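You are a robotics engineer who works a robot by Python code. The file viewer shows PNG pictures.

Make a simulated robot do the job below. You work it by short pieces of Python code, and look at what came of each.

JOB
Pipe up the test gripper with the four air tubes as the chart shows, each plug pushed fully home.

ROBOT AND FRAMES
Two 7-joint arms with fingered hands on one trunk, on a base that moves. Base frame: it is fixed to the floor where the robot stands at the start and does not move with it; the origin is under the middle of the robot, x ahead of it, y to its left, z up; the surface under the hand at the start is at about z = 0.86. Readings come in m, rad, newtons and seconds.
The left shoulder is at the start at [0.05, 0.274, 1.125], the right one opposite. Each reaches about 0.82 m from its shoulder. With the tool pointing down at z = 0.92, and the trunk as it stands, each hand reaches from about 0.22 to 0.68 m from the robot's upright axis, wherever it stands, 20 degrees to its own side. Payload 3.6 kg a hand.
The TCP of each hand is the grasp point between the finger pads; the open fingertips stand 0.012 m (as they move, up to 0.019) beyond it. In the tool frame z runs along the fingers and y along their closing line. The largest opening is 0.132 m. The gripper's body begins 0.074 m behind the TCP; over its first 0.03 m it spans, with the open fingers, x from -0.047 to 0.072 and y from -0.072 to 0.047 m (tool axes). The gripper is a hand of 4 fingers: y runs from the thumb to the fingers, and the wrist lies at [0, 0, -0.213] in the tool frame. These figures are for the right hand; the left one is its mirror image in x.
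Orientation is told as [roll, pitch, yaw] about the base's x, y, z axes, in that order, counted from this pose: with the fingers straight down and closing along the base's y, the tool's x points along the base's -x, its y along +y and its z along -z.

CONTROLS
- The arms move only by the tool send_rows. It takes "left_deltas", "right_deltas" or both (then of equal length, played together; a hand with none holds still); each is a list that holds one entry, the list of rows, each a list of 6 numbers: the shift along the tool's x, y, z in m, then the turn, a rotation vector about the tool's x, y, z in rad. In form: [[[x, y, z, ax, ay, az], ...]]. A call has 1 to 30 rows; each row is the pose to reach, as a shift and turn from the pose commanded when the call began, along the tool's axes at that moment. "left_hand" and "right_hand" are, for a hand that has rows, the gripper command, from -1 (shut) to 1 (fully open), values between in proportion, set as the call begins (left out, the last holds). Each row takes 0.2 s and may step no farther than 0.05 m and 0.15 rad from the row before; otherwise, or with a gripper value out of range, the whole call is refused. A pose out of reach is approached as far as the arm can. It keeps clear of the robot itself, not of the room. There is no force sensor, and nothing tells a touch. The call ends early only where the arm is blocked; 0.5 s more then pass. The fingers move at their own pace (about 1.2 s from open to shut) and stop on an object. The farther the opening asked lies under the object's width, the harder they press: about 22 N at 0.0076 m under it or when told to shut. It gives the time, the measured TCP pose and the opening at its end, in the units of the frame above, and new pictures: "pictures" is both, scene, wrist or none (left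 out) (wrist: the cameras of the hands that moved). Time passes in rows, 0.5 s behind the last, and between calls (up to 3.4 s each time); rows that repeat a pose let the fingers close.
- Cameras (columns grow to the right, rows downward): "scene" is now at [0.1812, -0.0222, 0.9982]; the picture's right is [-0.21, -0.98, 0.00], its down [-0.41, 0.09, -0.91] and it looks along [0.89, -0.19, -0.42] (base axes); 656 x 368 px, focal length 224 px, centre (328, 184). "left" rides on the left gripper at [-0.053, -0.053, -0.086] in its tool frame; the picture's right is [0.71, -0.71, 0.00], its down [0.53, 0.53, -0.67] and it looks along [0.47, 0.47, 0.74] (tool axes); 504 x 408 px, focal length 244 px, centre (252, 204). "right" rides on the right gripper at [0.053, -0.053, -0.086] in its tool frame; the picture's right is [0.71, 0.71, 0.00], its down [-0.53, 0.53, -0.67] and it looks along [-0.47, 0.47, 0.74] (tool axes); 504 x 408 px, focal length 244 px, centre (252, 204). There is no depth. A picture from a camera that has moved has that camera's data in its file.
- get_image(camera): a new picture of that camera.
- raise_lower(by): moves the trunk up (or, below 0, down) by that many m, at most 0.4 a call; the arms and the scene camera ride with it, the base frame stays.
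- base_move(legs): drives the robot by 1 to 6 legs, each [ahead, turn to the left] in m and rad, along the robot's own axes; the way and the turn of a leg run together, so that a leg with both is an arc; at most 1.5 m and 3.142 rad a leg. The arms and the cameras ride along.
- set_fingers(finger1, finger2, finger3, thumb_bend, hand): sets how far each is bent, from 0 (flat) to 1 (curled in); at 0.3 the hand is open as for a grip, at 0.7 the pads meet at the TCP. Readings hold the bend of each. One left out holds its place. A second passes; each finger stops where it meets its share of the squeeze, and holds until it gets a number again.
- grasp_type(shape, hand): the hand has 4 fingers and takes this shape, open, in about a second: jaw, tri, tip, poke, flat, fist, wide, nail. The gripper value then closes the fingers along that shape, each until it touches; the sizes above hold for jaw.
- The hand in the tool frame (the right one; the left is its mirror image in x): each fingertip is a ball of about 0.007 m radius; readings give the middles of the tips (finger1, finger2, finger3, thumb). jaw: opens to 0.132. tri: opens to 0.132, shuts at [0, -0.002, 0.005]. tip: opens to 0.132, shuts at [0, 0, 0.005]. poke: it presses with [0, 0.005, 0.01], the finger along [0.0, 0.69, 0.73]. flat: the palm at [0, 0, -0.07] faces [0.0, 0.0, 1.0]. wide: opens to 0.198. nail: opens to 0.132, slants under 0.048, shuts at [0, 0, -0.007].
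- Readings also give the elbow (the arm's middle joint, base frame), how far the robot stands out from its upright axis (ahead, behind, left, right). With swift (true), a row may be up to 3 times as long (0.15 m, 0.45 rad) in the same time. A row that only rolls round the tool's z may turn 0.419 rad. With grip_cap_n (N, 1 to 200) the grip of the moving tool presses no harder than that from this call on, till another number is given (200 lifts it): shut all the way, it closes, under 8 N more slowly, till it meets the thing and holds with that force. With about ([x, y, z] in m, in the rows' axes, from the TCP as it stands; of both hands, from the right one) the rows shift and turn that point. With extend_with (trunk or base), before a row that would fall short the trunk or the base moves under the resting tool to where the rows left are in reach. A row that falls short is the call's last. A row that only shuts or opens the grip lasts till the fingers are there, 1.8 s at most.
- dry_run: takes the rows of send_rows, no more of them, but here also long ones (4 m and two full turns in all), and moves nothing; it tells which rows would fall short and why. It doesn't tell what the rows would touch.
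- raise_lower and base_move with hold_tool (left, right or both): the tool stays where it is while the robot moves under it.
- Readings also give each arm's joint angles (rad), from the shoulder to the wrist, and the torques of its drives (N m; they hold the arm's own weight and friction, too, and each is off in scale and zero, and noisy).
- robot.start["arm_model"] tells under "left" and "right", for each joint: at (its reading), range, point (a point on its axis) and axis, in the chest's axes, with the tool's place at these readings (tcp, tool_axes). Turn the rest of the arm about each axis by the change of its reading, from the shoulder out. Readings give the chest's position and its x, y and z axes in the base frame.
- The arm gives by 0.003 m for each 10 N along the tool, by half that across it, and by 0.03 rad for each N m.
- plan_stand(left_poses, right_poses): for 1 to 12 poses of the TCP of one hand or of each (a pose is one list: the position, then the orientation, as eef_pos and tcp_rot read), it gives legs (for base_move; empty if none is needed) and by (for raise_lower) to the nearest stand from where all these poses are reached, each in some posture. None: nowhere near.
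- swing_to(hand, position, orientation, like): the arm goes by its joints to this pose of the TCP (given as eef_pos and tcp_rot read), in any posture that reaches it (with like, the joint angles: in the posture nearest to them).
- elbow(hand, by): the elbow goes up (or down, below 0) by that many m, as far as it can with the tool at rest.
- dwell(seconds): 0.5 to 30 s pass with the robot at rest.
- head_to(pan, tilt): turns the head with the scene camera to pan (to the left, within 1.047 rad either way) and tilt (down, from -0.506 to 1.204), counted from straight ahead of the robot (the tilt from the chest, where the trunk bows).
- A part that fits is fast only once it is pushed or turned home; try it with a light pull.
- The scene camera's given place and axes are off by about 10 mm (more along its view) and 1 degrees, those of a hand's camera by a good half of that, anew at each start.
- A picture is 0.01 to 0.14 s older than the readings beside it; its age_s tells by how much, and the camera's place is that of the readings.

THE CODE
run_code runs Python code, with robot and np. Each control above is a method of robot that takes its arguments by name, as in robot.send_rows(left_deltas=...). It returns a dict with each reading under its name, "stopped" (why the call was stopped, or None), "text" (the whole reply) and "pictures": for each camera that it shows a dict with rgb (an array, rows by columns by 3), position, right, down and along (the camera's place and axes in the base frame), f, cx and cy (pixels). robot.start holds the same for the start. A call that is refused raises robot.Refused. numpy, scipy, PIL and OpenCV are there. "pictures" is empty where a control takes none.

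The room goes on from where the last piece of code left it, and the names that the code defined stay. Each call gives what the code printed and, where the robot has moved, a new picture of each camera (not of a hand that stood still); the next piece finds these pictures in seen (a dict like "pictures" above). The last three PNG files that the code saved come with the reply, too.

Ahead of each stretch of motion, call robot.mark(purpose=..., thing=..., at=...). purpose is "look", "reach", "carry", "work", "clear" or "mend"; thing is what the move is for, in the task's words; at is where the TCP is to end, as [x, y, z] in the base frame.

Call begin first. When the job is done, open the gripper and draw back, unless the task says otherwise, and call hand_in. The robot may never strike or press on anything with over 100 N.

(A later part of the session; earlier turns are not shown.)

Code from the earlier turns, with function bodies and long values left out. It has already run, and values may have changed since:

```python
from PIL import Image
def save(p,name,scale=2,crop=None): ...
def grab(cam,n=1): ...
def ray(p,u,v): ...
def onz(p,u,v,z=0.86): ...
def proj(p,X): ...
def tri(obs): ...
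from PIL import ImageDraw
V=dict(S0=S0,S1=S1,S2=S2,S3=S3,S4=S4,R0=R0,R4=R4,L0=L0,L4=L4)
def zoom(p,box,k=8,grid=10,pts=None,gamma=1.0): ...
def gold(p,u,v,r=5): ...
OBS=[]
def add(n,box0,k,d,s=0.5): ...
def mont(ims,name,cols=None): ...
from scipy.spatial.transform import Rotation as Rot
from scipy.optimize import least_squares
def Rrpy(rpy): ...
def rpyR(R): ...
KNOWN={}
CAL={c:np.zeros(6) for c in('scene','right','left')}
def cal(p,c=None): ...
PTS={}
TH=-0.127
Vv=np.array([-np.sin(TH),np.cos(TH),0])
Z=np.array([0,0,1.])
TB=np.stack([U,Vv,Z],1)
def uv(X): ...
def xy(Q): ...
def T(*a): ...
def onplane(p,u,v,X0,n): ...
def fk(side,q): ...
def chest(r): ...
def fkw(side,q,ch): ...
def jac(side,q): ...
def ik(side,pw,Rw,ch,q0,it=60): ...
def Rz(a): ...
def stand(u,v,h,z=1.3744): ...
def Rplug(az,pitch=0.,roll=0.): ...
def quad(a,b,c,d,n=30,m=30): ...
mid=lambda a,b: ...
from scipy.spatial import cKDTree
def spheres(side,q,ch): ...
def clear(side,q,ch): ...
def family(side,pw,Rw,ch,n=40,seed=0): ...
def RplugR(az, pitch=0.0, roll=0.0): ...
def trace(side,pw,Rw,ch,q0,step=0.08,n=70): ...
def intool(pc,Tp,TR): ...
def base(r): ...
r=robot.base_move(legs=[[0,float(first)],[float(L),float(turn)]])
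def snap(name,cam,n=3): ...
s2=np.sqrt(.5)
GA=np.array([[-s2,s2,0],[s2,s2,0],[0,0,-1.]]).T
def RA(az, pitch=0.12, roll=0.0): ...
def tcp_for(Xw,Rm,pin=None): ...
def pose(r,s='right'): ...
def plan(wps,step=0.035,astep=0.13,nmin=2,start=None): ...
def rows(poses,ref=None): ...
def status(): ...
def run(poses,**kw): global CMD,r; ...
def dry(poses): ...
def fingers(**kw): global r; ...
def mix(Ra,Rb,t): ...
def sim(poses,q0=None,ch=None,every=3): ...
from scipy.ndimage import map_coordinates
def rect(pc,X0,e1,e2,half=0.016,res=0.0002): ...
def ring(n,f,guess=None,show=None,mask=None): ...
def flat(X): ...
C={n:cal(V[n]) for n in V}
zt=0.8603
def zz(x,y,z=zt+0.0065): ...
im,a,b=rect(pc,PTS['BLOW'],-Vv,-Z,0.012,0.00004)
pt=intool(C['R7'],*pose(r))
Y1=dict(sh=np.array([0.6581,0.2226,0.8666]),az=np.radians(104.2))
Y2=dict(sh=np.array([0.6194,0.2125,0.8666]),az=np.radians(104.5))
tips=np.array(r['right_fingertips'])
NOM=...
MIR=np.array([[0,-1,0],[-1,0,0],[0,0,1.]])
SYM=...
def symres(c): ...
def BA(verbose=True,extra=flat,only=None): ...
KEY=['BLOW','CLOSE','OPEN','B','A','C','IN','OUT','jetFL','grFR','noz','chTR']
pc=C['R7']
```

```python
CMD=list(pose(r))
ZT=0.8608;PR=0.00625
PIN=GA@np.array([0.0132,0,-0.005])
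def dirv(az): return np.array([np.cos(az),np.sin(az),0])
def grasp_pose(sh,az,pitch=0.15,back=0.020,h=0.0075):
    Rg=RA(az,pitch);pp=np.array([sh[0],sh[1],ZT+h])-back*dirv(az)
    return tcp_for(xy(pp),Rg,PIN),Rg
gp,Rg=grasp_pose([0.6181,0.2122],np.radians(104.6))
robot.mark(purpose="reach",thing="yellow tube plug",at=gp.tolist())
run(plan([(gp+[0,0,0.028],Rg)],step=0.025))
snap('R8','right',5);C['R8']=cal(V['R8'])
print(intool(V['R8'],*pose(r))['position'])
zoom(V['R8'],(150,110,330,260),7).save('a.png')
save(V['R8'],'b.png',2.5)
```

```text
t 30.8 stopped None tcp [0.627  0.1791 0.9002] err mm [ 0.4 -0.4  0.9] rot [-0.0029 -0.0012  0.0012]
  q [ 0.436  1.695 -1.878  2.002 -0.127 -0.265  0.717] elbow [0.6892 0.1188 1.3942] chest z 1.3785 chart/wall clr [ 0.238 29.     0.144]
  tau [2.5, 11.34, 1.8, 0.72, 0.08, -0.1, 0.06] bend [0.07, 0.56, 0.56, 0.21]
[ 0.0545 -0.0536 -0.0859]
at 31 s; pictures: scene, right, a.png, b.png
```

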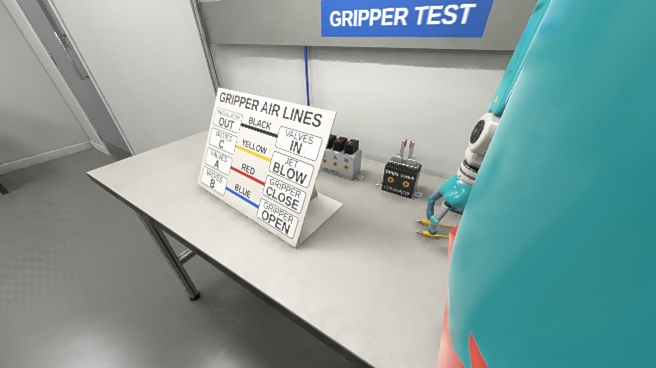

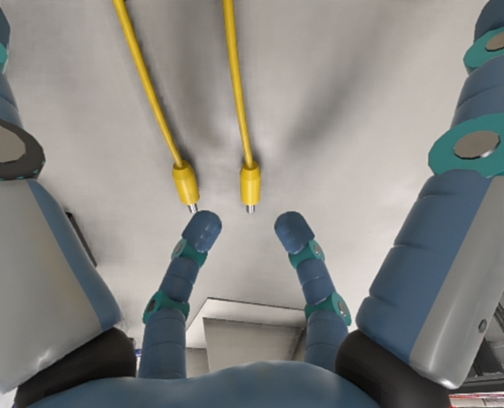

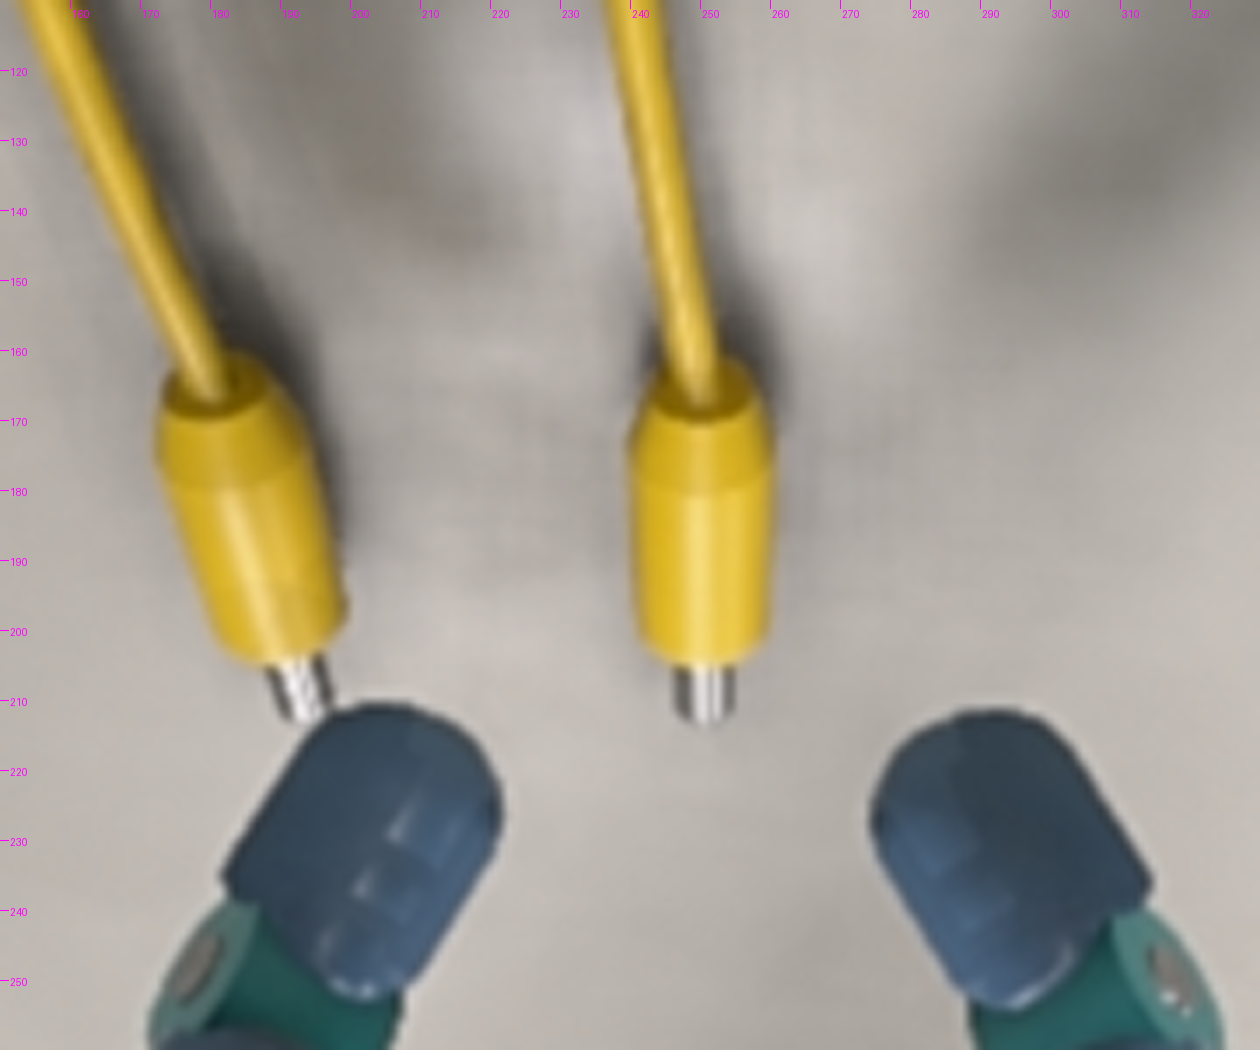

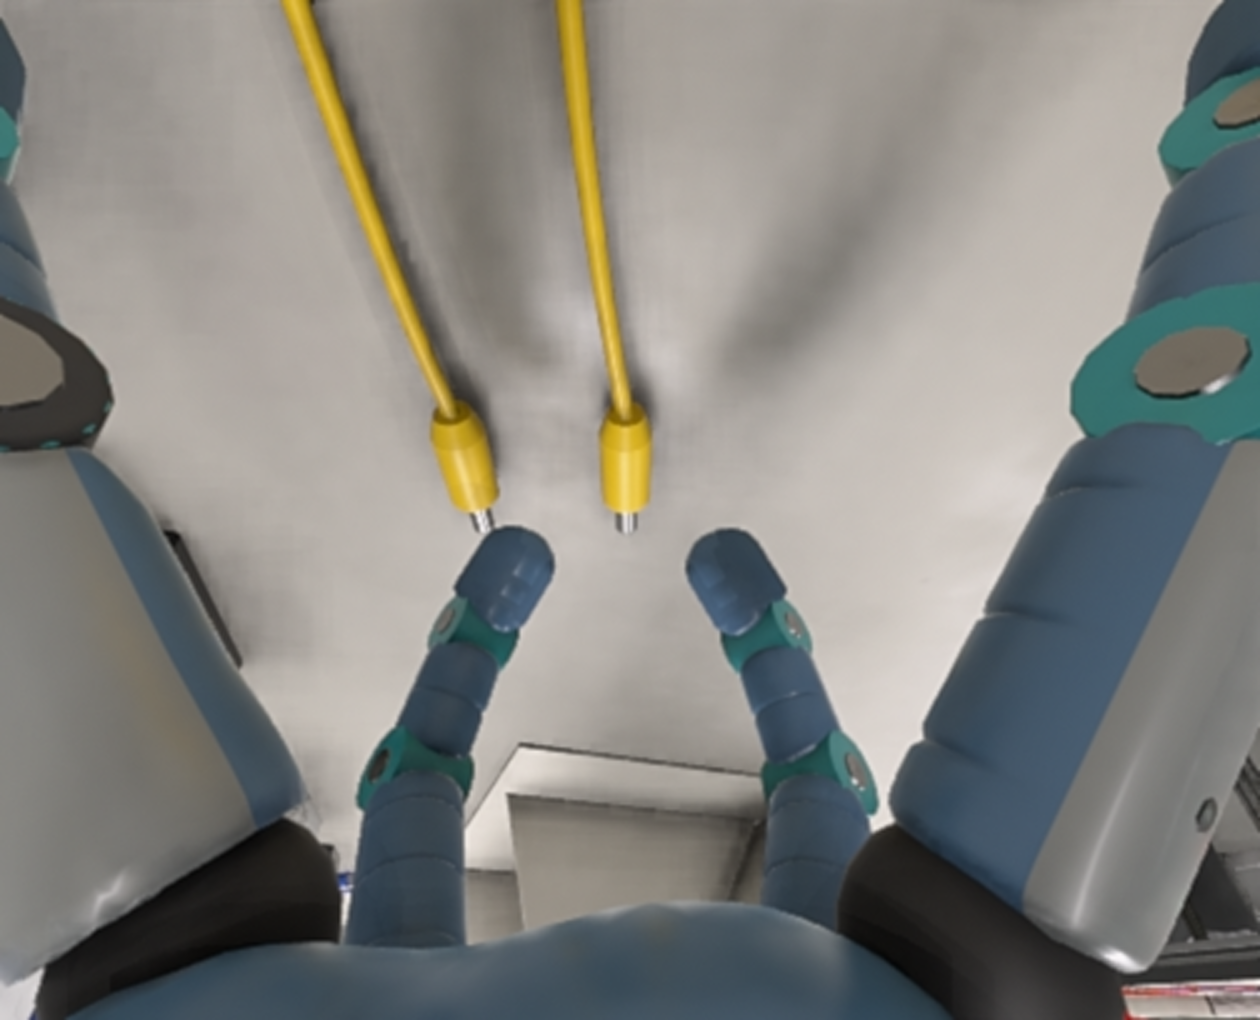

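```python
DIM=dict(R=0.00625,Lc=0.021,Lt=0.028,Rt=0.0044,rs=0.003,Ls=0.013)
def axis(az,el): return np.array([np.cos(az)*np.cos(el),np.sin(az)*np.cos(el),np.sin(el)])
def contour(c,s,a,D=None):
    """visible outline points of a plug (shoulder centre s, axis a) seen from c; returns points, tangents, tags"""
    D=D or DIM;w=c-s;w=w-a*(w@a);d=np.linalg.norm(w);e1=w/d;e2=np.cross(a,e1);P_=[];T_=[];G=[]
    def circ(t,rr,angs,tag):
        for p in angs: P_.append(s+a*t+rr*(e1*np.cos(p)+e2*np.sin(p)));T_.append(-e1*np.sin(p)+e2*np.cos(p));G.append(tag)
    def side(rr,ts,tag):
        p0=np.arccos(rr/d)
        for sg in(1,-1):
            for t in ts: P_.append(s+a*t+rr*(e1*np.cos(p0)+sg*e2*np.sin(p0)));T_.append(a);G.append(tag)
    side(D['R'],np.linspace(-D['Lc']+0.001,-0.0015,10),'side')
    circ(0,D['R'],np.linspace(-1.25,1.25,11),'sh')
    side(D['rs'],np.linspace(0.0095,D['Ls']-0.001,4) if (c-s)@a<-0.05 else np.linspace(0.005,D['Ls']-0.001,4),'stem')
    circ(D['Ls'],D['rs'],np.linspace(-1.1,1.1,7),'tip')
    circ(-D['Lt'],D['Rt'],np.linspace(-1.4,1.4,9),'tail')
    circ(-D['Lc'],D['R'],np.linspace(-0.9,0.9,5),'tap')
    return np.array(P_),np.array(T_),np.array(G)
def edges(pc,P_,T_,rng=2.5):
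    px=proj(pc,P_);t=proj(pc,P_+1e-4*T_)-px;t/=np.linalg.norm(t,axis=1)[:,None];n=np.c_[-t[:,1],t[:,0]]
    ss=np.arange(-rng-.5,rng+.51,0.1);Q=px[:,None]+ss[None,:,None]*n[:,None]
    im=pc['rgb'].astype(float)
    I=np.stack([map_coordinates(im[...,c],[Q[...,1]-.5,Q[...,0]-.5],order=3,mode='nearest') for c in range(3)],-1)
    g=np.linalg.norm(I[:,10:]-I[:,:-10],axis=-1);s_=ss[5:-5]
    j=(g*np.exp(-(s_/rng)**2*0.4)).argmax(1);ok=(j>0)&(j<len(s_)-1)
    return px+s_[j][:,None]*n,n,g[np.arange(len(j)),j]*ok
def fitplug(pcs,x0,sig,tags=('side','sh','stem','tip','tail'),fitD=False,skip=None,rngs=(4,2.5,1.5,1.5),extra=None):
    """x = shoulder xyz, az, el in the frame of the cameras pcs; sig = prior sigmas"""
    x0=np.array(x0,float);x=x0.copy();keys=list(DIM);D=dict(DIM)
    for rng in rngs:
        M=[]
        for pc in pcs:
            P_,T_,G=contour(pc['position'],x[:3],axis(*x[3:5]),D);e,n,g=edges(pc,P_,T_,rng)
            w=np.clip(g/25,0,1)*np.isin(G,tags)
            if skip: w=w*~skip(proj(pc,P_),G)
            M.append((e,n,w))
        def res(y):
            DD=dict(zip(keys,y[5:])) if fitD else D;out=[(y[:5]-x0)/sig]
            if fitD: out.append((y[5:]-[DIM[k] for k in keys])/0.002)
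            if extra: out.append(extra(y))
            for pc,(e,n,w) in zip(pcs,M): out.append(((proj(pc,contour(pc['position'],y[:3],axis(*y[3:5]),DD)[0])-e)*n).sum(1)*w/0.5)
            return np.concatenate(out)
        y0=np.r_[x,[D[k] for k in keys]] if fitD else x
        s=least_squares(res,y0,loss='soft_l1',x_scale=np.r_[[.001]*3,.05,.05,[.001]*6][:len(y0)]);x=s.x[:5]
        if fitD: D=dict(zip(keys,s.x[5:]))
    m=sum(len(a[2]) for a in M);f=s.fun[-m:];used=np.concatenate([a[2] for a in M])>0.2
    return x,D,np.sqrt(np.diag(np.linalg.inv(s.jac.T@s.jac))),0.5*np.sqrt((f[used]**2).mean())
def inuv(pc): return intool(pc,np.zeros(3),TB)
def overlay(pc,x,k=10,half=45,D=None,pts=None,gamma=1):
    P_,_,G=contour(pc['position'],x[:3],axis(*x[3:5]),D);px=proj(pc,P_);c=px.mean(0).astype(int)
    I=zoom(pc,(c[0]-half,c[1]-half,c[0]+half,c[1]+half),k,pts=pts,gamma=gamma);d=ImageDraw.Draw(I)
    for q in (px-c+half)*k: d.ellipse([q[0]-1.5,q[1]-1.5,q[0]+1.5,q[1]+1.5],fill=(0,255,255))
    return I
pcs=[inuv(C['R7']),inuv(C['R8'])]
o2=fitplug(pcs,[0.6181,0.2122,0.8671,np.radians(104.6),0],np.array([.003,.003,.003,.1,.03]),fitD=True,tags=('side','sh','stem','tip','tail','tap'));print(o2)
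o1=fitplug(pcs,[0.6568,0.2224,0.8671,np.radians(104.3),0],np.array([.003,.003,.003,.1,.03]),fitD=True,tags=('side','sh','stem','tip','tail','tap'));print(o1)
mont([overlay(pcs[0],o2[0],9,35,o2[1]),overlay(pcs[1],o2[0],9,35,o2[1]),overlay(pcs[0],o1[0],9,35,o1[1]),overlay(pcs[1],o1[0],9,35,o1[1])],'a.png',2)
```

```text
(array([0.6174, 0.2113, 0.8674, 1.8411, 0.0196]), {'R': np.float64(0.006184295587434383), 'Lc': np.float64(0.02101709533165046), 'Lt': np.float64(0.02778939869101221), 'Rt': np.float64(0.005023665277084743), 'rs': np.float64(0.0016687040691955224), 'Ls': np.float64(0.012690465379076959)}, array([0.0001, 0.0003, 0.0004, 0.0051, 0.018 , 0.0001, 0.0004, 0.0004, 0.0003, 0.0001, 0.0004]), np.float64(0.49091061423507626))
(array([0.6557, 0.222 , 0.8664, 1.8237, 0.0147]), {'R': np.float64(0.006288201772274324), 'Lc': np.float64(0.02149599935365191), 'Lt': np.float64(0.027934701867336053), 'Rt': np.float64(0.004837452140887581), 'rs': np.float64(0.0015337461999357582), 'Ls': np.float64(0.013853237926929916)}, array([0.0001, 0.0003, 0.0004, 0.0075, 0.0171, 0.0001, 0.0004, 0.0004, 0.0003, 0.0001, 0.0004]), np.float64(0.47860318540317437))
at 31 s; pictures: a.png
```

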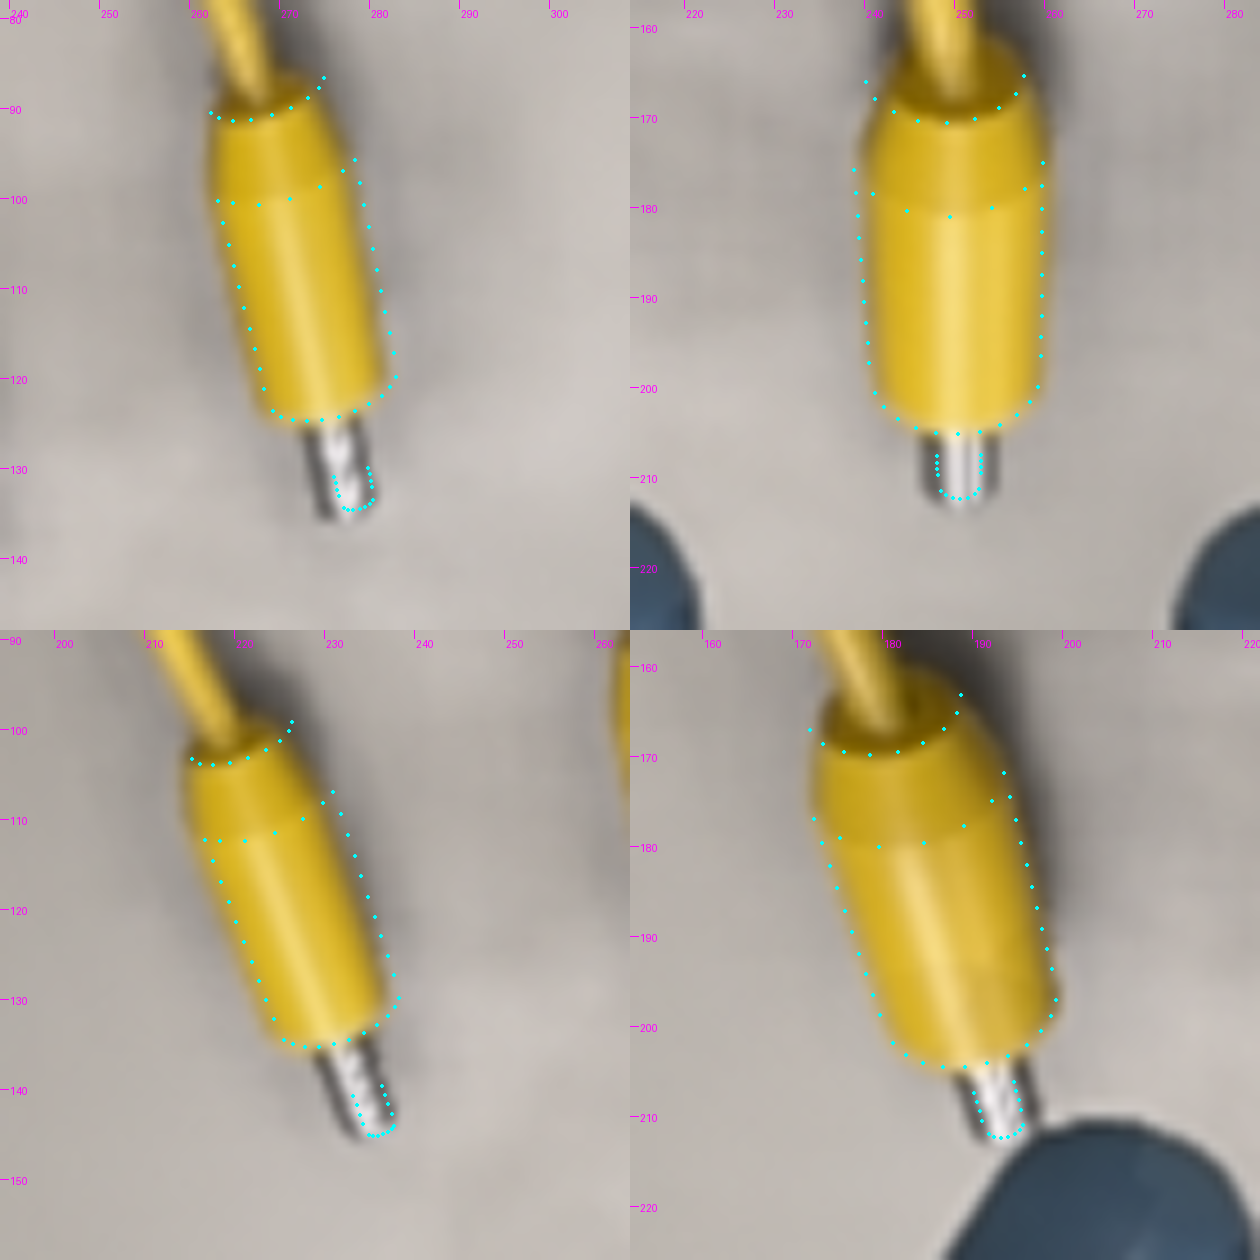

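```python
gp,Rg=grasp_pose([0.6172,0.2115],np.radians(105.2))
run(plan([(gp,Rg)],step=0.012))
snap('R9','right',3)
fingers(finger2=0.70,finger3=0.70)
status();print(r['right_fingertips'])
snap('R10','right',5)
mont([zoom(V['R9'],(190,160,310,270),6),zoom(V['R10'],(190,160,310,270),6)],'a.png')
```

```text
t 31.8 stopped None tcp [0.6267 0.1778 0.8719] err mm [ 0.7 -1.1  0.6] rot [-0.0032  0.0002 -0.0022]
  q [ 0.367  1.609 -1.822  1.913 -0.178 -0.264  0.766] elbow [0.6906 0.1215 1.3699] chest z 1.3785 chart/wall clr [ 0.244 29.     0.144]
  tau [3.25, 11.67, 1.3, 0.6, 0.07, 0.0, 0.04] bend [0.07, 0.56, 0.56, 0.21]
None [0.07, 0.64, 0.62, 0.21] tips(n,l,up) mm [[-68.0, 67.4, 8.7], [10.6, 10.6, -8.6], [12.4, -12.6, -9.0], [-67.0, -66.9, 8.8]]
t 33.0 stopped None tcp [0.6275 0.1781 0.875 ] err mm [ 1.4 -0.8  3.7] rot [ 0.0018 -0.0051 -0.0014]
  q [ 0.363  1.614 -1.817  1.918 -0.185 -0.269  0.77 ] elbow [0.6937 0.1189 1.3698] chest z 1.3774 chart/wall clr [ 0.245 29.     0.144]
  tau [1.32, 10.06, 0.77, 1.19, 0.02, 0.27, 0.15] bend [0.07, 0.64, 0.62, 0.21]
[[0.0957, -0.0004, -0.0087], [0.0, 0.015, 0.0086], [-0.0177, -0.0001, 0.009], [0.0001, -0.0947, -0.0088]]
at 33 s; pictures: scene, right, a.png
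```

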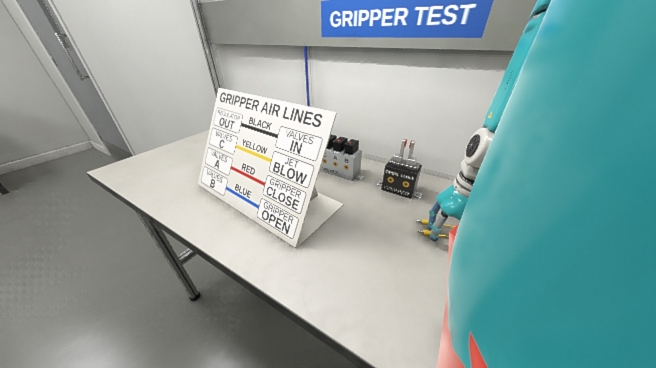

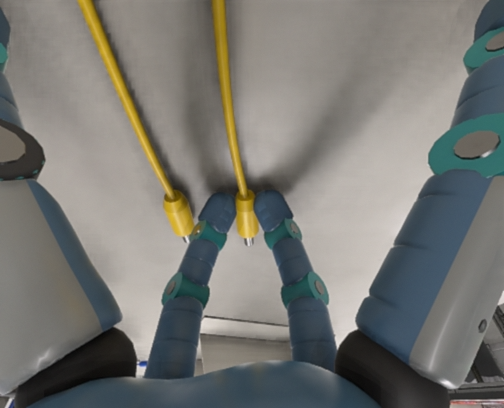

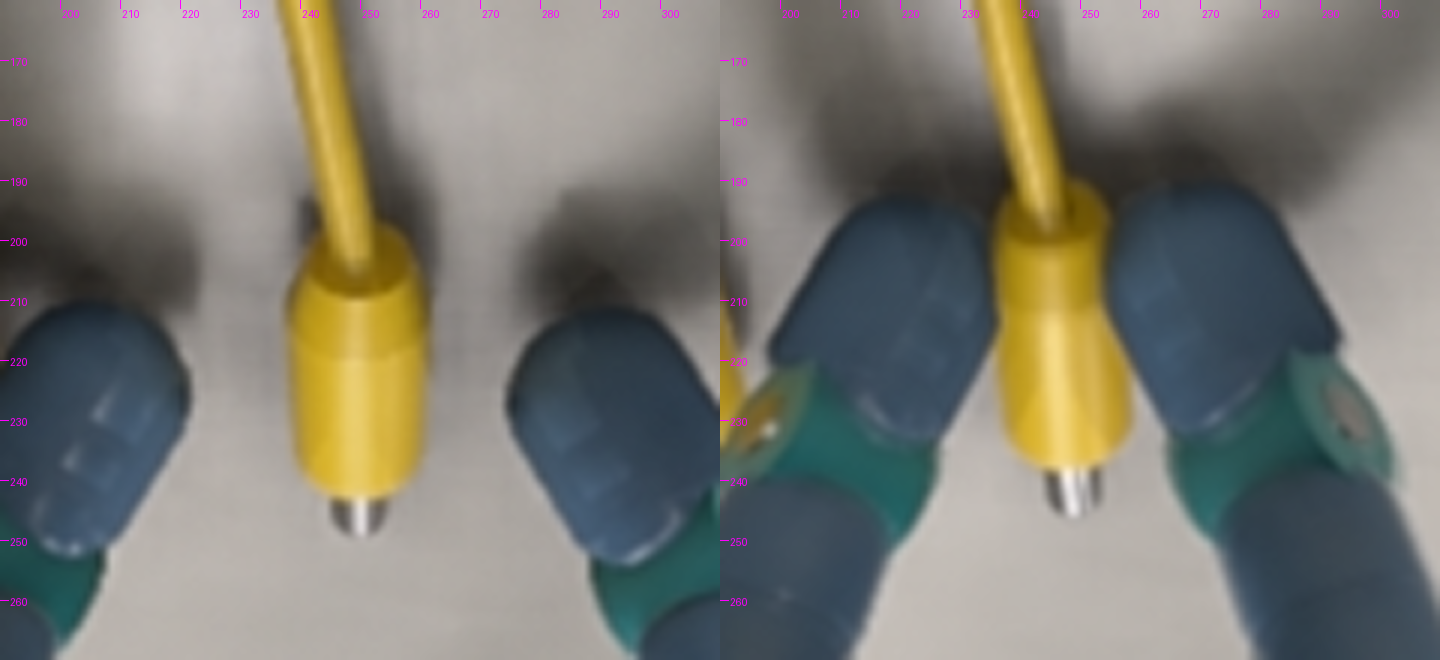

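```python
CT=cal(NOM)
def handcam(n):
    q=intool(cal(NOM),np.zeros(3),GA);q['rgb']=V[n]['rgb'];return q   # camera in (nose,left,up) hand axes
def nearfing(n,rad=0.0095):
    tp=np.array(V[n]['r']['right_fingertips'])[1:3]@GA;pc=handcam(n);segs=[]
    for t in tp:
        o=np.array([s2,s2*np.sign(t[1]),0]);segs+=[t+a*(o*0.008+np.array([0,0,.018])) for a in np.linspace(0,1.5,6)]
    segs=np.array(segs);px=proj(pc,segs);rr=rad*244/((segs-pc['position'])@pc['along'])
    return lambda P_,G:(np.linalg.norm(P_[:,None]-px[None],axis=-1)<rr[None]).any(1)
DIM.update(Rt=0.0046)
robot.mark(purpose="carry",thing="yellow tube plug to VALVES C",at=xy([0.69,0.559,0.91]).tolist())
run(plan([(CMD[0]+[0,0,0.045],CMD[1])],step=0.015));print(np.array(r['right_fingertips'])@GA)
snap('R11','right',5);snap('S11','scene',3)
Tp,TR=pose(V['R10']['r']);print('table plug axis in hand: up',((xy([0.617,0.2115,0.867])-Tp)@TR@GA))
TAGS=('side','sh','tip','tail','tap')
h10=fitplug([handcam('R10')],[0.033,0,-0.0125,0,-0.15],np.array([.003,.003,.0005,.1,.01]),tags=TAGS,skip=nearfing('R10'),rngs=(3,2,1.5));print(h10[0],h10[2:])
h11=fitplug([handcam('R11')],h10[0],np.array([.001,.003,.002,.1,.1]),tags=TAGS,skip=nearfing('R11'),rngs=(4,2,1.5));print(h11[0],h11[2:])
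mont([overlay(handcam('R10'),h10[0],9,40),overlay(handcam('R11'),h11[0],9,40)],'a.png')
```

```text
t 34.5 stopped None tcp [0.6264 0.1778 0.9168] err mm [ 0.4 -1.1  0.5] rot [-0.0042 -0.0015 -0.0004]
  q [ 0.478  1.745 -1.904  2.046 -0.065 -0.257  0.642] elbow [0.6884 0.1146 1.4094] chest z 1.3773 chart/wall clr [ 0.235 29.     0.144]
  tau [2.69, 11.53, 1.95, 0.59, -0.05, 0.05, 0.09] bend [0.07, 0.64, 0.61, 0.21]
[[-0.068   0.0674  0.0087]
 [ 0.0087  0.0084 -0.0094]
 [ 0.0109 -0.0113 -0.0112]
 [-0.067  -0.0669  0.0088]]
table plug axis in hand: up [ 0.0334  0.0015 -0.0131]
[ 0.0318 -0.0002 -0.0124  0.0377 -0.1312] (array([0.0006, 0.0001, 0.0005, 0.0188, 0.0115]), np.float64(0.35211582532298524))
[ 0.0316  0.0005 -0.0132  0.0379 -0.0943] (array([0.0009, 0.0001, 0.0008, 0.02  , 0.0192]), np.float64(0.3224440259904904))
at 35 s; pictures: scene, right, a.png
```

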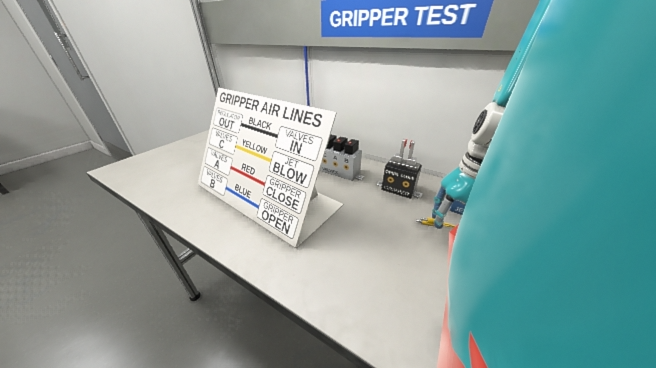

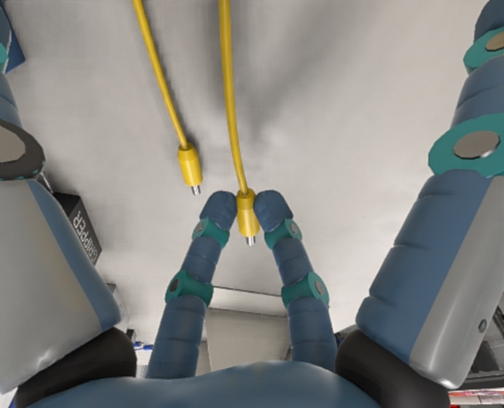

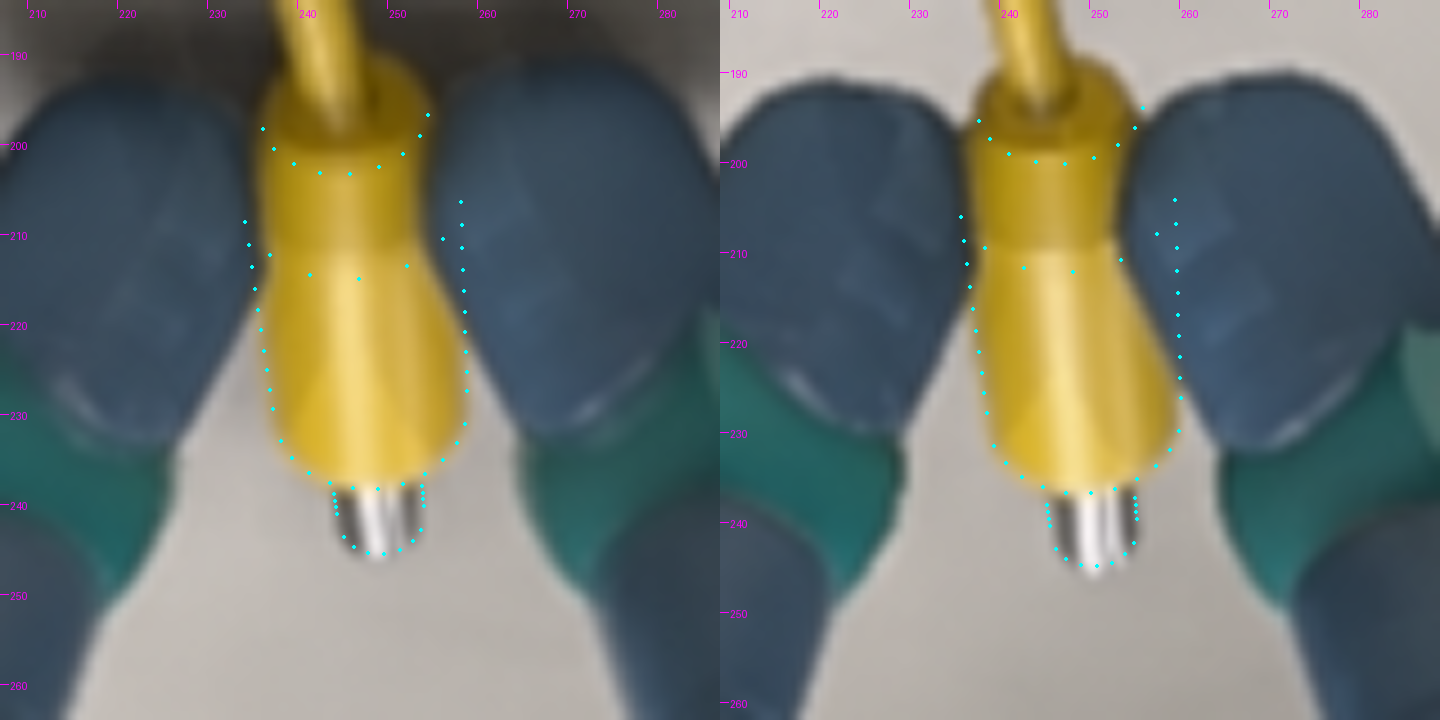

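```python
def skipper(n):
    f=nearfing(n,0.0088)
    def sk(P_,G):
        m=f(P_,G)&(G=='side')
        for tag,keep in (('tail',slice(3,6)),('tap',slice(1,4))):
            i=np.nonzero(G==tag)[0];mm=np.ones(len(i),bool);mm[keep]=False;m[i]=mm
        return m
    return sk
def inhand(n,x0,sig=(.003,.003,.003,.1,.15),rngs=(4,2.5,1.5,1.5),tags=TAGS):
    o=fitplug([handcam(n)],x0,np.array(sig),tags=tags,skip=skipper(n),rngs=rngs)
    print(n,'shoulder mm',np.round(o[0][:3]*1e3,1),'yaw,el deg',np.round(np.degrees(o[0][3:]),1),'tip',np.round((o[0][:3]+DIM['Ls']*axis(*o[0][3:]))*1e3,1),'sd',np.round(o[2]*[1e3,1e3,1e3,57,57],1),'rms %.2f'%o[3]);return o[0]
Tp,TR=pose(V['R9']['r']);e9=(xy([0.6172,0.2115,0.867])-Tp)@TR@GA;print(e9)
h9=inhand('R9',[*e9,0,-0.15])
h10=inhand('R10',[0.032,0,-0.010,0.04,0.0]);h11=inhand('R11',h10)
mont([overlay(handcam(n),h,7,38) for n,h in(('R9',h9),('R10',h10),('R11',h11))],'a.png')
Tp,TR=pose(r);sc=cal(V['S11']);s_=Tp+TR@GA@h11[:3];a_=TR@GA@axis(*h11[3:])
zoom(V['S11'],(405,195,460,240),20,pts=proj(sc,[s_,s_+a_*.013,s_-a_*.028]+list(Tp+np.array(r['right_fingertips'])@TR.T))).save('b.png')
```

```text
[ 0.0339  0.0004 -0.01  ]
R9 shoulder mm [ 33.3   0.7 -10.5] yaw,el deg [-0.6 -8.9] tip [ 46.2   0.5 -12.6] sd [1.  0.1 0.8 0.4 0.5] rms 0.28
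R10 shoulder mm [ 31.2  -0.2 -12. ] yaw,el deg [ 2.4 -5.2] tip [ 44.1   0.3 -13.2] sd [1.7 0.1 1.4 0.7 0.9] rms 0.30
R11 shoulder mm [ 30.2   0.5 -12.3] yaw,el deg [ 1.8 -4.9] tip [ 43.2   0.9 -13.4] sd [1.6 0.1 1.4 0.9 0.9] rms 0.48
at 35 s; pictures: a.png, b.png
```

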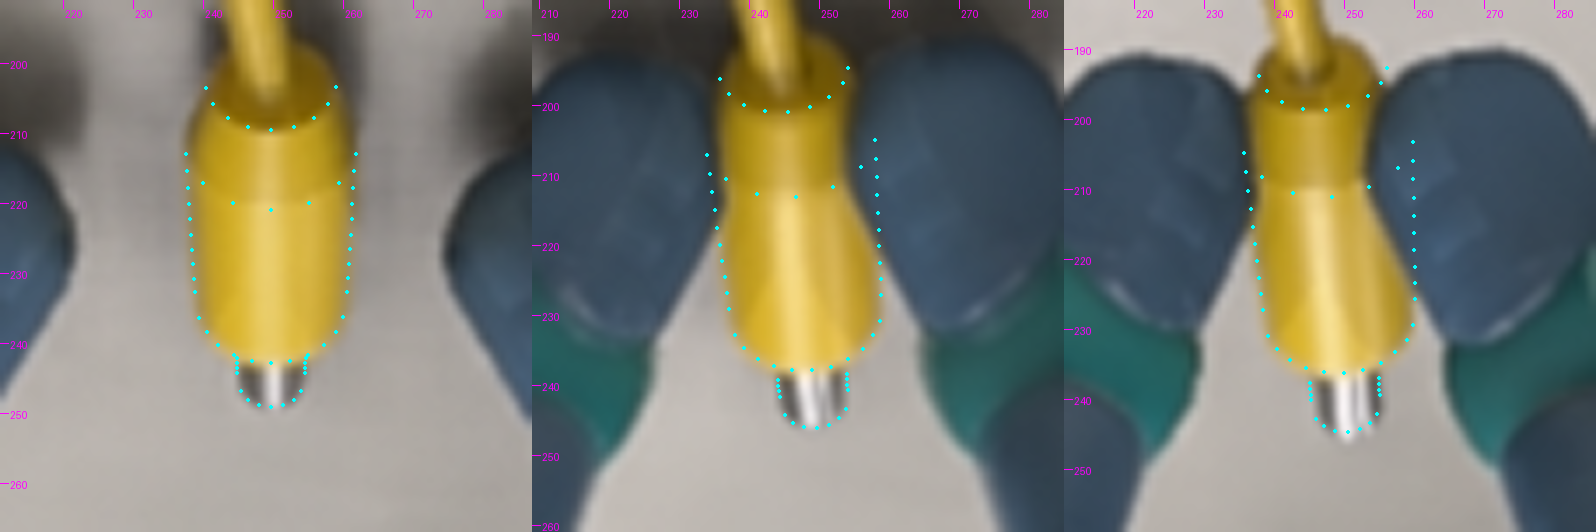

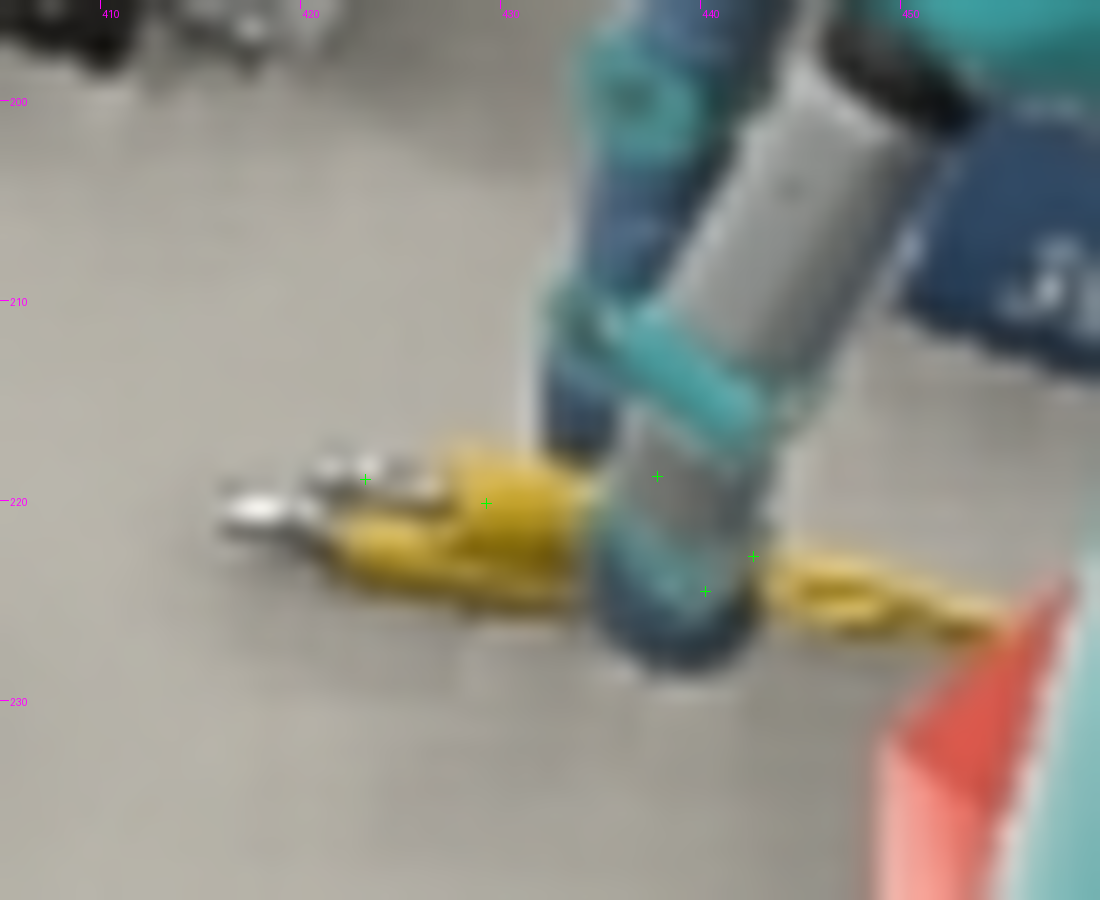

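```python
zoom(V['R11'],(140,200,350,330),6).save('a.png')
pt=cal(NOM)
for nm,(a,b),n in (('open f3 pip',(151.7,305.5),[0,-1,0]),('open f2 pip',(342.3,308.3),[1,0,0]),('f3 pip',(171,287.5),[0,-1,0]),('f2 pip',(319,285),[1,0,0]),('f3 dip',(198,229),[0,-1,0]),('f2 dip',(296,227.5),[1,0,0])):
    n=np.array(n,float);X=onplane(pt,a,b,0.0078*n,n)-0.0078*n;print(nm,X,X@GA)
BOX=dict(valves=([.7423,.452,.86],[.803,.626,.945]),sol=([.756,.464,.945],[.802,.575,.979]),grip=([.7422,.269,.86],[.803,.359,.946]),slide=([.755,.274,.946],[.79,.354,.972]),jaws=([.761,.297,.97],[.781,.331,1.02]),
 jet=([.742,.1195,.86],[.793,.1695,.946]),noz=([.745,.1405,.99],[.77,.1485,1.013]),stalk=([.762,.1405,.946],[.771,.1485,1.0]),reg=([.742,.70,.86],[.803,.767,.96]),knob=([.741,.712,.96],[.795,.755,1.03]),
 table=([.32,-1.4,.8],[.95,1.3,.8607]),wall=([.925,-1.4,.8],[1,1.3,2]),rail=([.895,-1.4,1.21],[1,1.3,1.37]))
def mkchart():
    FR,TR_,BR=np.array([.4335,.442,.862]),np.array([.5815,.427,1.1255]),np.array([.6225,.4235,.862]);w=np.array([.040,.417,0])
    out=[quad(FR,FR+w,TR_+w,TR_,90,60)]
    for t in(0.2,0.8):
        a=FR+t*w;b=BR+t*w-[0.008,0,0];c=a+(TR_-FR)*0.82;out.append(quad(a,b,c,c,40,45))
    return np.vstack(out)
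CHU=mkchart();CHUT=cKDTree(CHU);CHT=cKDTree(xy(CHU))
def handsph(tipsA):
    S=[];L=[]
    for j,t in enumerate(tipsA):
        rr=np.hypot(*t[:2]);o=np.r_[t[:2]/rr,0];mcp=o*.033+[0,0,.075]
        pip=o*np.interp(rr,[.014,.03,.073,.096],[.040,.05,.059,.069])+[0,0,np.interp(rr,[.014,.073,.096],[.032,.04,.05])]
        for a in np.linspace(0,1,6): S.append(np.r_[t*(1-a)+pip*a,.008]);L.append('f%d'%j)
        for a in np.linspace(0,1,5): S.append(np.r_[pip*(1-a)+mcp*a,.0095]);L.append('k%d'%j)
    for a in np.linspace(0,2*np.pi,16,endpoint=False):
        for zz_ in(.088,.105,.12): S.append([.033*np.cos(a),.033*np.sin(a),zz_,.014]);L.append('palm')
    S.append([-.076,0,.097,.02]);L.append('cam');S.append([-.06,0,.11,.02]);L.append('cam')
    return np.array(S),L
def handclear(p,Rm,tipsA,plug=None,ign=()):
    S,L=handsph(tipsA)
    if plug is not None:
        a=axis(*plug[3:]);S=np.vstack([S]+[np.r_[plug[:3]+a*t,rr] for t,rr in((.01,.003),(-.005,.0063),(-.015,.0063))]);L=L+['plug']*3
    Q=uv(p+S[:,:3]@(Rm@GA).T);res={}
    d=CHUT.query(Q)[0]-S[:,3];res['chart']=(d.min(),L[d.argmin()])
    for k,(lo,hi) in BOX.items():
        if k in ign: continue
        e=np.maximum(np.array(lo)-Q,Q-np.array(hi));d=np.linalg.norm(np.maximum(e,0),axis=1)+np.minimum(e.max(1),0)-S[:,3];res[k]=(d.min(),L[d.argmin()])
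    return sorted([(round(float(v[0])*1e3,1),k,v[1]) for k,v in res.items()])[:3]
def check(poses,plug=None,q0=None,ch=None,every=2,tipsA=None):
    q=np.array(r['right_joint angles']) if q0 is None else q0;ch=ch or chest(r);tipsA=np.array(r['right_fingertips'])@GA if tipsA is None else tipsA
    for i,(p,Rm) in enumerate(poses):
        q,ok=ik('right',p,Rm,ch,q)
        if i%every==0 or i==len(poses)-1 or not ok:
            c=clear('right',q,ch);print(i,'' if ok else 'NO IK',np.round(q,2),np.round(uv(fkw('right',q,ch)[2][3]),2),'arm %.0f(%d)'%(c[0]*1e3,c[1]),handclear(p,Rm,tipsA,plug)[:2])
    return q
def plugpose(h,tip_uv,az=0.,roll=0.,dpitch=0.):
    """tool pose that puts the held plug's tip at tip_uv, its axis level at azimuth az"""
    Rp=Rot.from_euler('ZY',[h[3],-h[4]]).as_matrix()
    Rm=Rz(TH+az)@Rot.from_rotvec([roll,0,0]).as_matrix()@Rot.from_rotvec([0,-dpitch,0]).as_matrix()@Rp.T@GA.T
    return xy(tip_uv)-Rm@GA@(h[:3]+DIM['Ls']*axis(*h[3:])),Rm
PORT=lambda f:uv(PTS[f])
h=h11.copy()
wp=[plugpose(h,[0.67,0.36,0.965],np.radians(60)),plugpose(h,[0.722,0.49,0.955],np.radians(30)),plugpose(h,[0.728,0.553,0.94],np.radians(15)),plugpose(h,PORT('C')+[-0.012,0,0.004])]
pl_=plan(wp,step=0.03);check(pl_+[plugpose(h,PORT('C')+[0.013,0,0])],h,every=1)
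```

```text
open f3 pip [-0.0501 -0.     -0.0345] [ 0.0354 -0.0354  0.0345]
open f2 pip [ 0.      0.0507 -0.0347] [0.0358 0.0358 0.0347]
f3 pip [-0.0363 -0.     -0.0315] [ 0.0257 -0.0257  0.0315]
f2 pip [ 0.      0.0349 -0.0303] [0.0247 0.0247 0.0303]
f3 dip [-0.0252 -0.     -0.0057] [ 0.0178 -0.0178  0.0057]
f2 dip [ 0.      0.0248 -0.0045] [0.0176 0.0176 0.0045]
0  [ 0.56  1.76 -1.95  2.06  0.07 -0.27  0.6 ] [0.69 0.12 1.42] arm 222(29) [(28.5, 'jet', 'f3'), (46.5, 'table', 'f2')]
1  [ 0.7   1.78 -2.03  2.08  0.31 -0.29  0.5 ] [0.69 0.12 1.43] arm 201(29) [(33.5, 'jet', 'f3'), (54.1, 'stalk', 'f3')]
2  [ 0.83  1.79 -2.09  2.09  0.56 -0.32  0.41] [0.69 0.13 1.43] arm 179(29) [(39.1, 'jet', 'f3'), (55.4, 'noz', 'f3')]
3  [ 0.93  1.8  -2.11  2.08  0.77 -0.36  0.35] [0.69 0.13 1.44] arm 157(29) [(46.6, 'jet', 'f3'), (59.5, 'noz', 'f3')]
4  [ 1.    1.79 -2.1   2.06  0.94 -0.42  0.33] [0.68 0.14 1.44] arm 134(29) [(57.5, 'jet', 'f3'), (68.3, 'noz', 'f3')]
5  [ 1.05  1.76 -2.08  2.02  1.09 -0.47  0.34] [0.68 0.15 1.44] arm 111(29) [(71.7, 'jet', 'f3'), (71.8, 'jaws', 'k2')]
6  [ 1.08  1.72 -2.06  1.97  1.21 -0.51  0.38] [0.68 0.16 1.43] arm 90(29) [(66.3, 'jaws', 'k2'), (69.6, 'slide', 'k2')]
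7  [ 1.1   1.67 -2.04  1.89  1.31 -0.54  0.4 ] [0.68 0.17 1.43] arm 71(29) [(61.8, 'jaws', 'k2'), (64.3, 'slide', 'k2')]
8  [ 1.12  1.61 -2.02  1.8   1.41 -0.57  0.42] [0.68 0.19 1.42] arm 56(29) [(58.4, 'chart', 'palm'), (58.5, 'slide', 'k2')]
9  [ 1.13  1.55 -2.    1.7   1.53 -0.6   0.42] [0.67 0.21 1.41] arm 47(29) [(51.1, 'chart', 'palm'), (52.1, 'valves', 'plug')]
10  [ 1.14  1.48 -1.97  1.57  1.63 -0.63  0.42] [0.67 0.23 1.4 ] arm 47(26) [(34.2, 'valves', 'plug'), (47.1, 'sol', 'plug')]
11  [ 1.13  1.4  -1.95  1.45  1.72 -0.67  0.43] [0.66 0.25 1.39] arm 41(31) [(25.6, 'valves', 'plug'), (28.6, 'chart', 'f0')]
12  [ 1.13  1.32 -1.92  1.31  1.8  -0.72  0.45] [0.65 0.27 1.38] arm 36(31) [(-6.3, 'chart', 'f0'), (20.1, 'valves', 'plug')]
13  [ 1.12  1.21 -1.89  1.13  1.89 -0.77  0.46] [0.63 0.29 1.36] arm 22(31) [(16.5, 'valves', 'plug'), (25.0, 'chart', 'cam')]
14  [ 1.1   1.11 -1.86  0.95  1.96 -0.83  0.47] [0.61 0.31 1.34] arm 6(31) [(10.2, 'chart', 'cam'), (14.6, 'valves', 'plug')]
15  [ 1.07  1.02 -1.84  0.8   2.01 -0.87  0.51] [0.6  0.32 1.32] arm 14(31) [(13.1, 'valves', 'plug'), (17.2, 'chart', 'cam')]
16  [ 1.03  0.92 -1.82  0.61  2.06 -0.91  0.54] [0.58 0.33 1.3 ] arm 27(31) [(12.1, 'valves', 'plug'), (16.1, 'chart', 'f3')]
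17  [ 1.01  0.87 -1.8   0.51  2.08 -0.93  0.55] [0.57 0.34 1.28] arm 28(21) [(8.9, 'chart', 'f3'), (12.0, 'valves', 'plug')]
18 NO IK [ 0.93  0.67 -1.67  0.03  2.15 -1.07  0.25] [0.52 0.34 1.24] arm 22(17) [(-13.0, 'valves', 'plug'), (10.7, 'sol', 'k2')]
at 35 s; pictures: a.png
```

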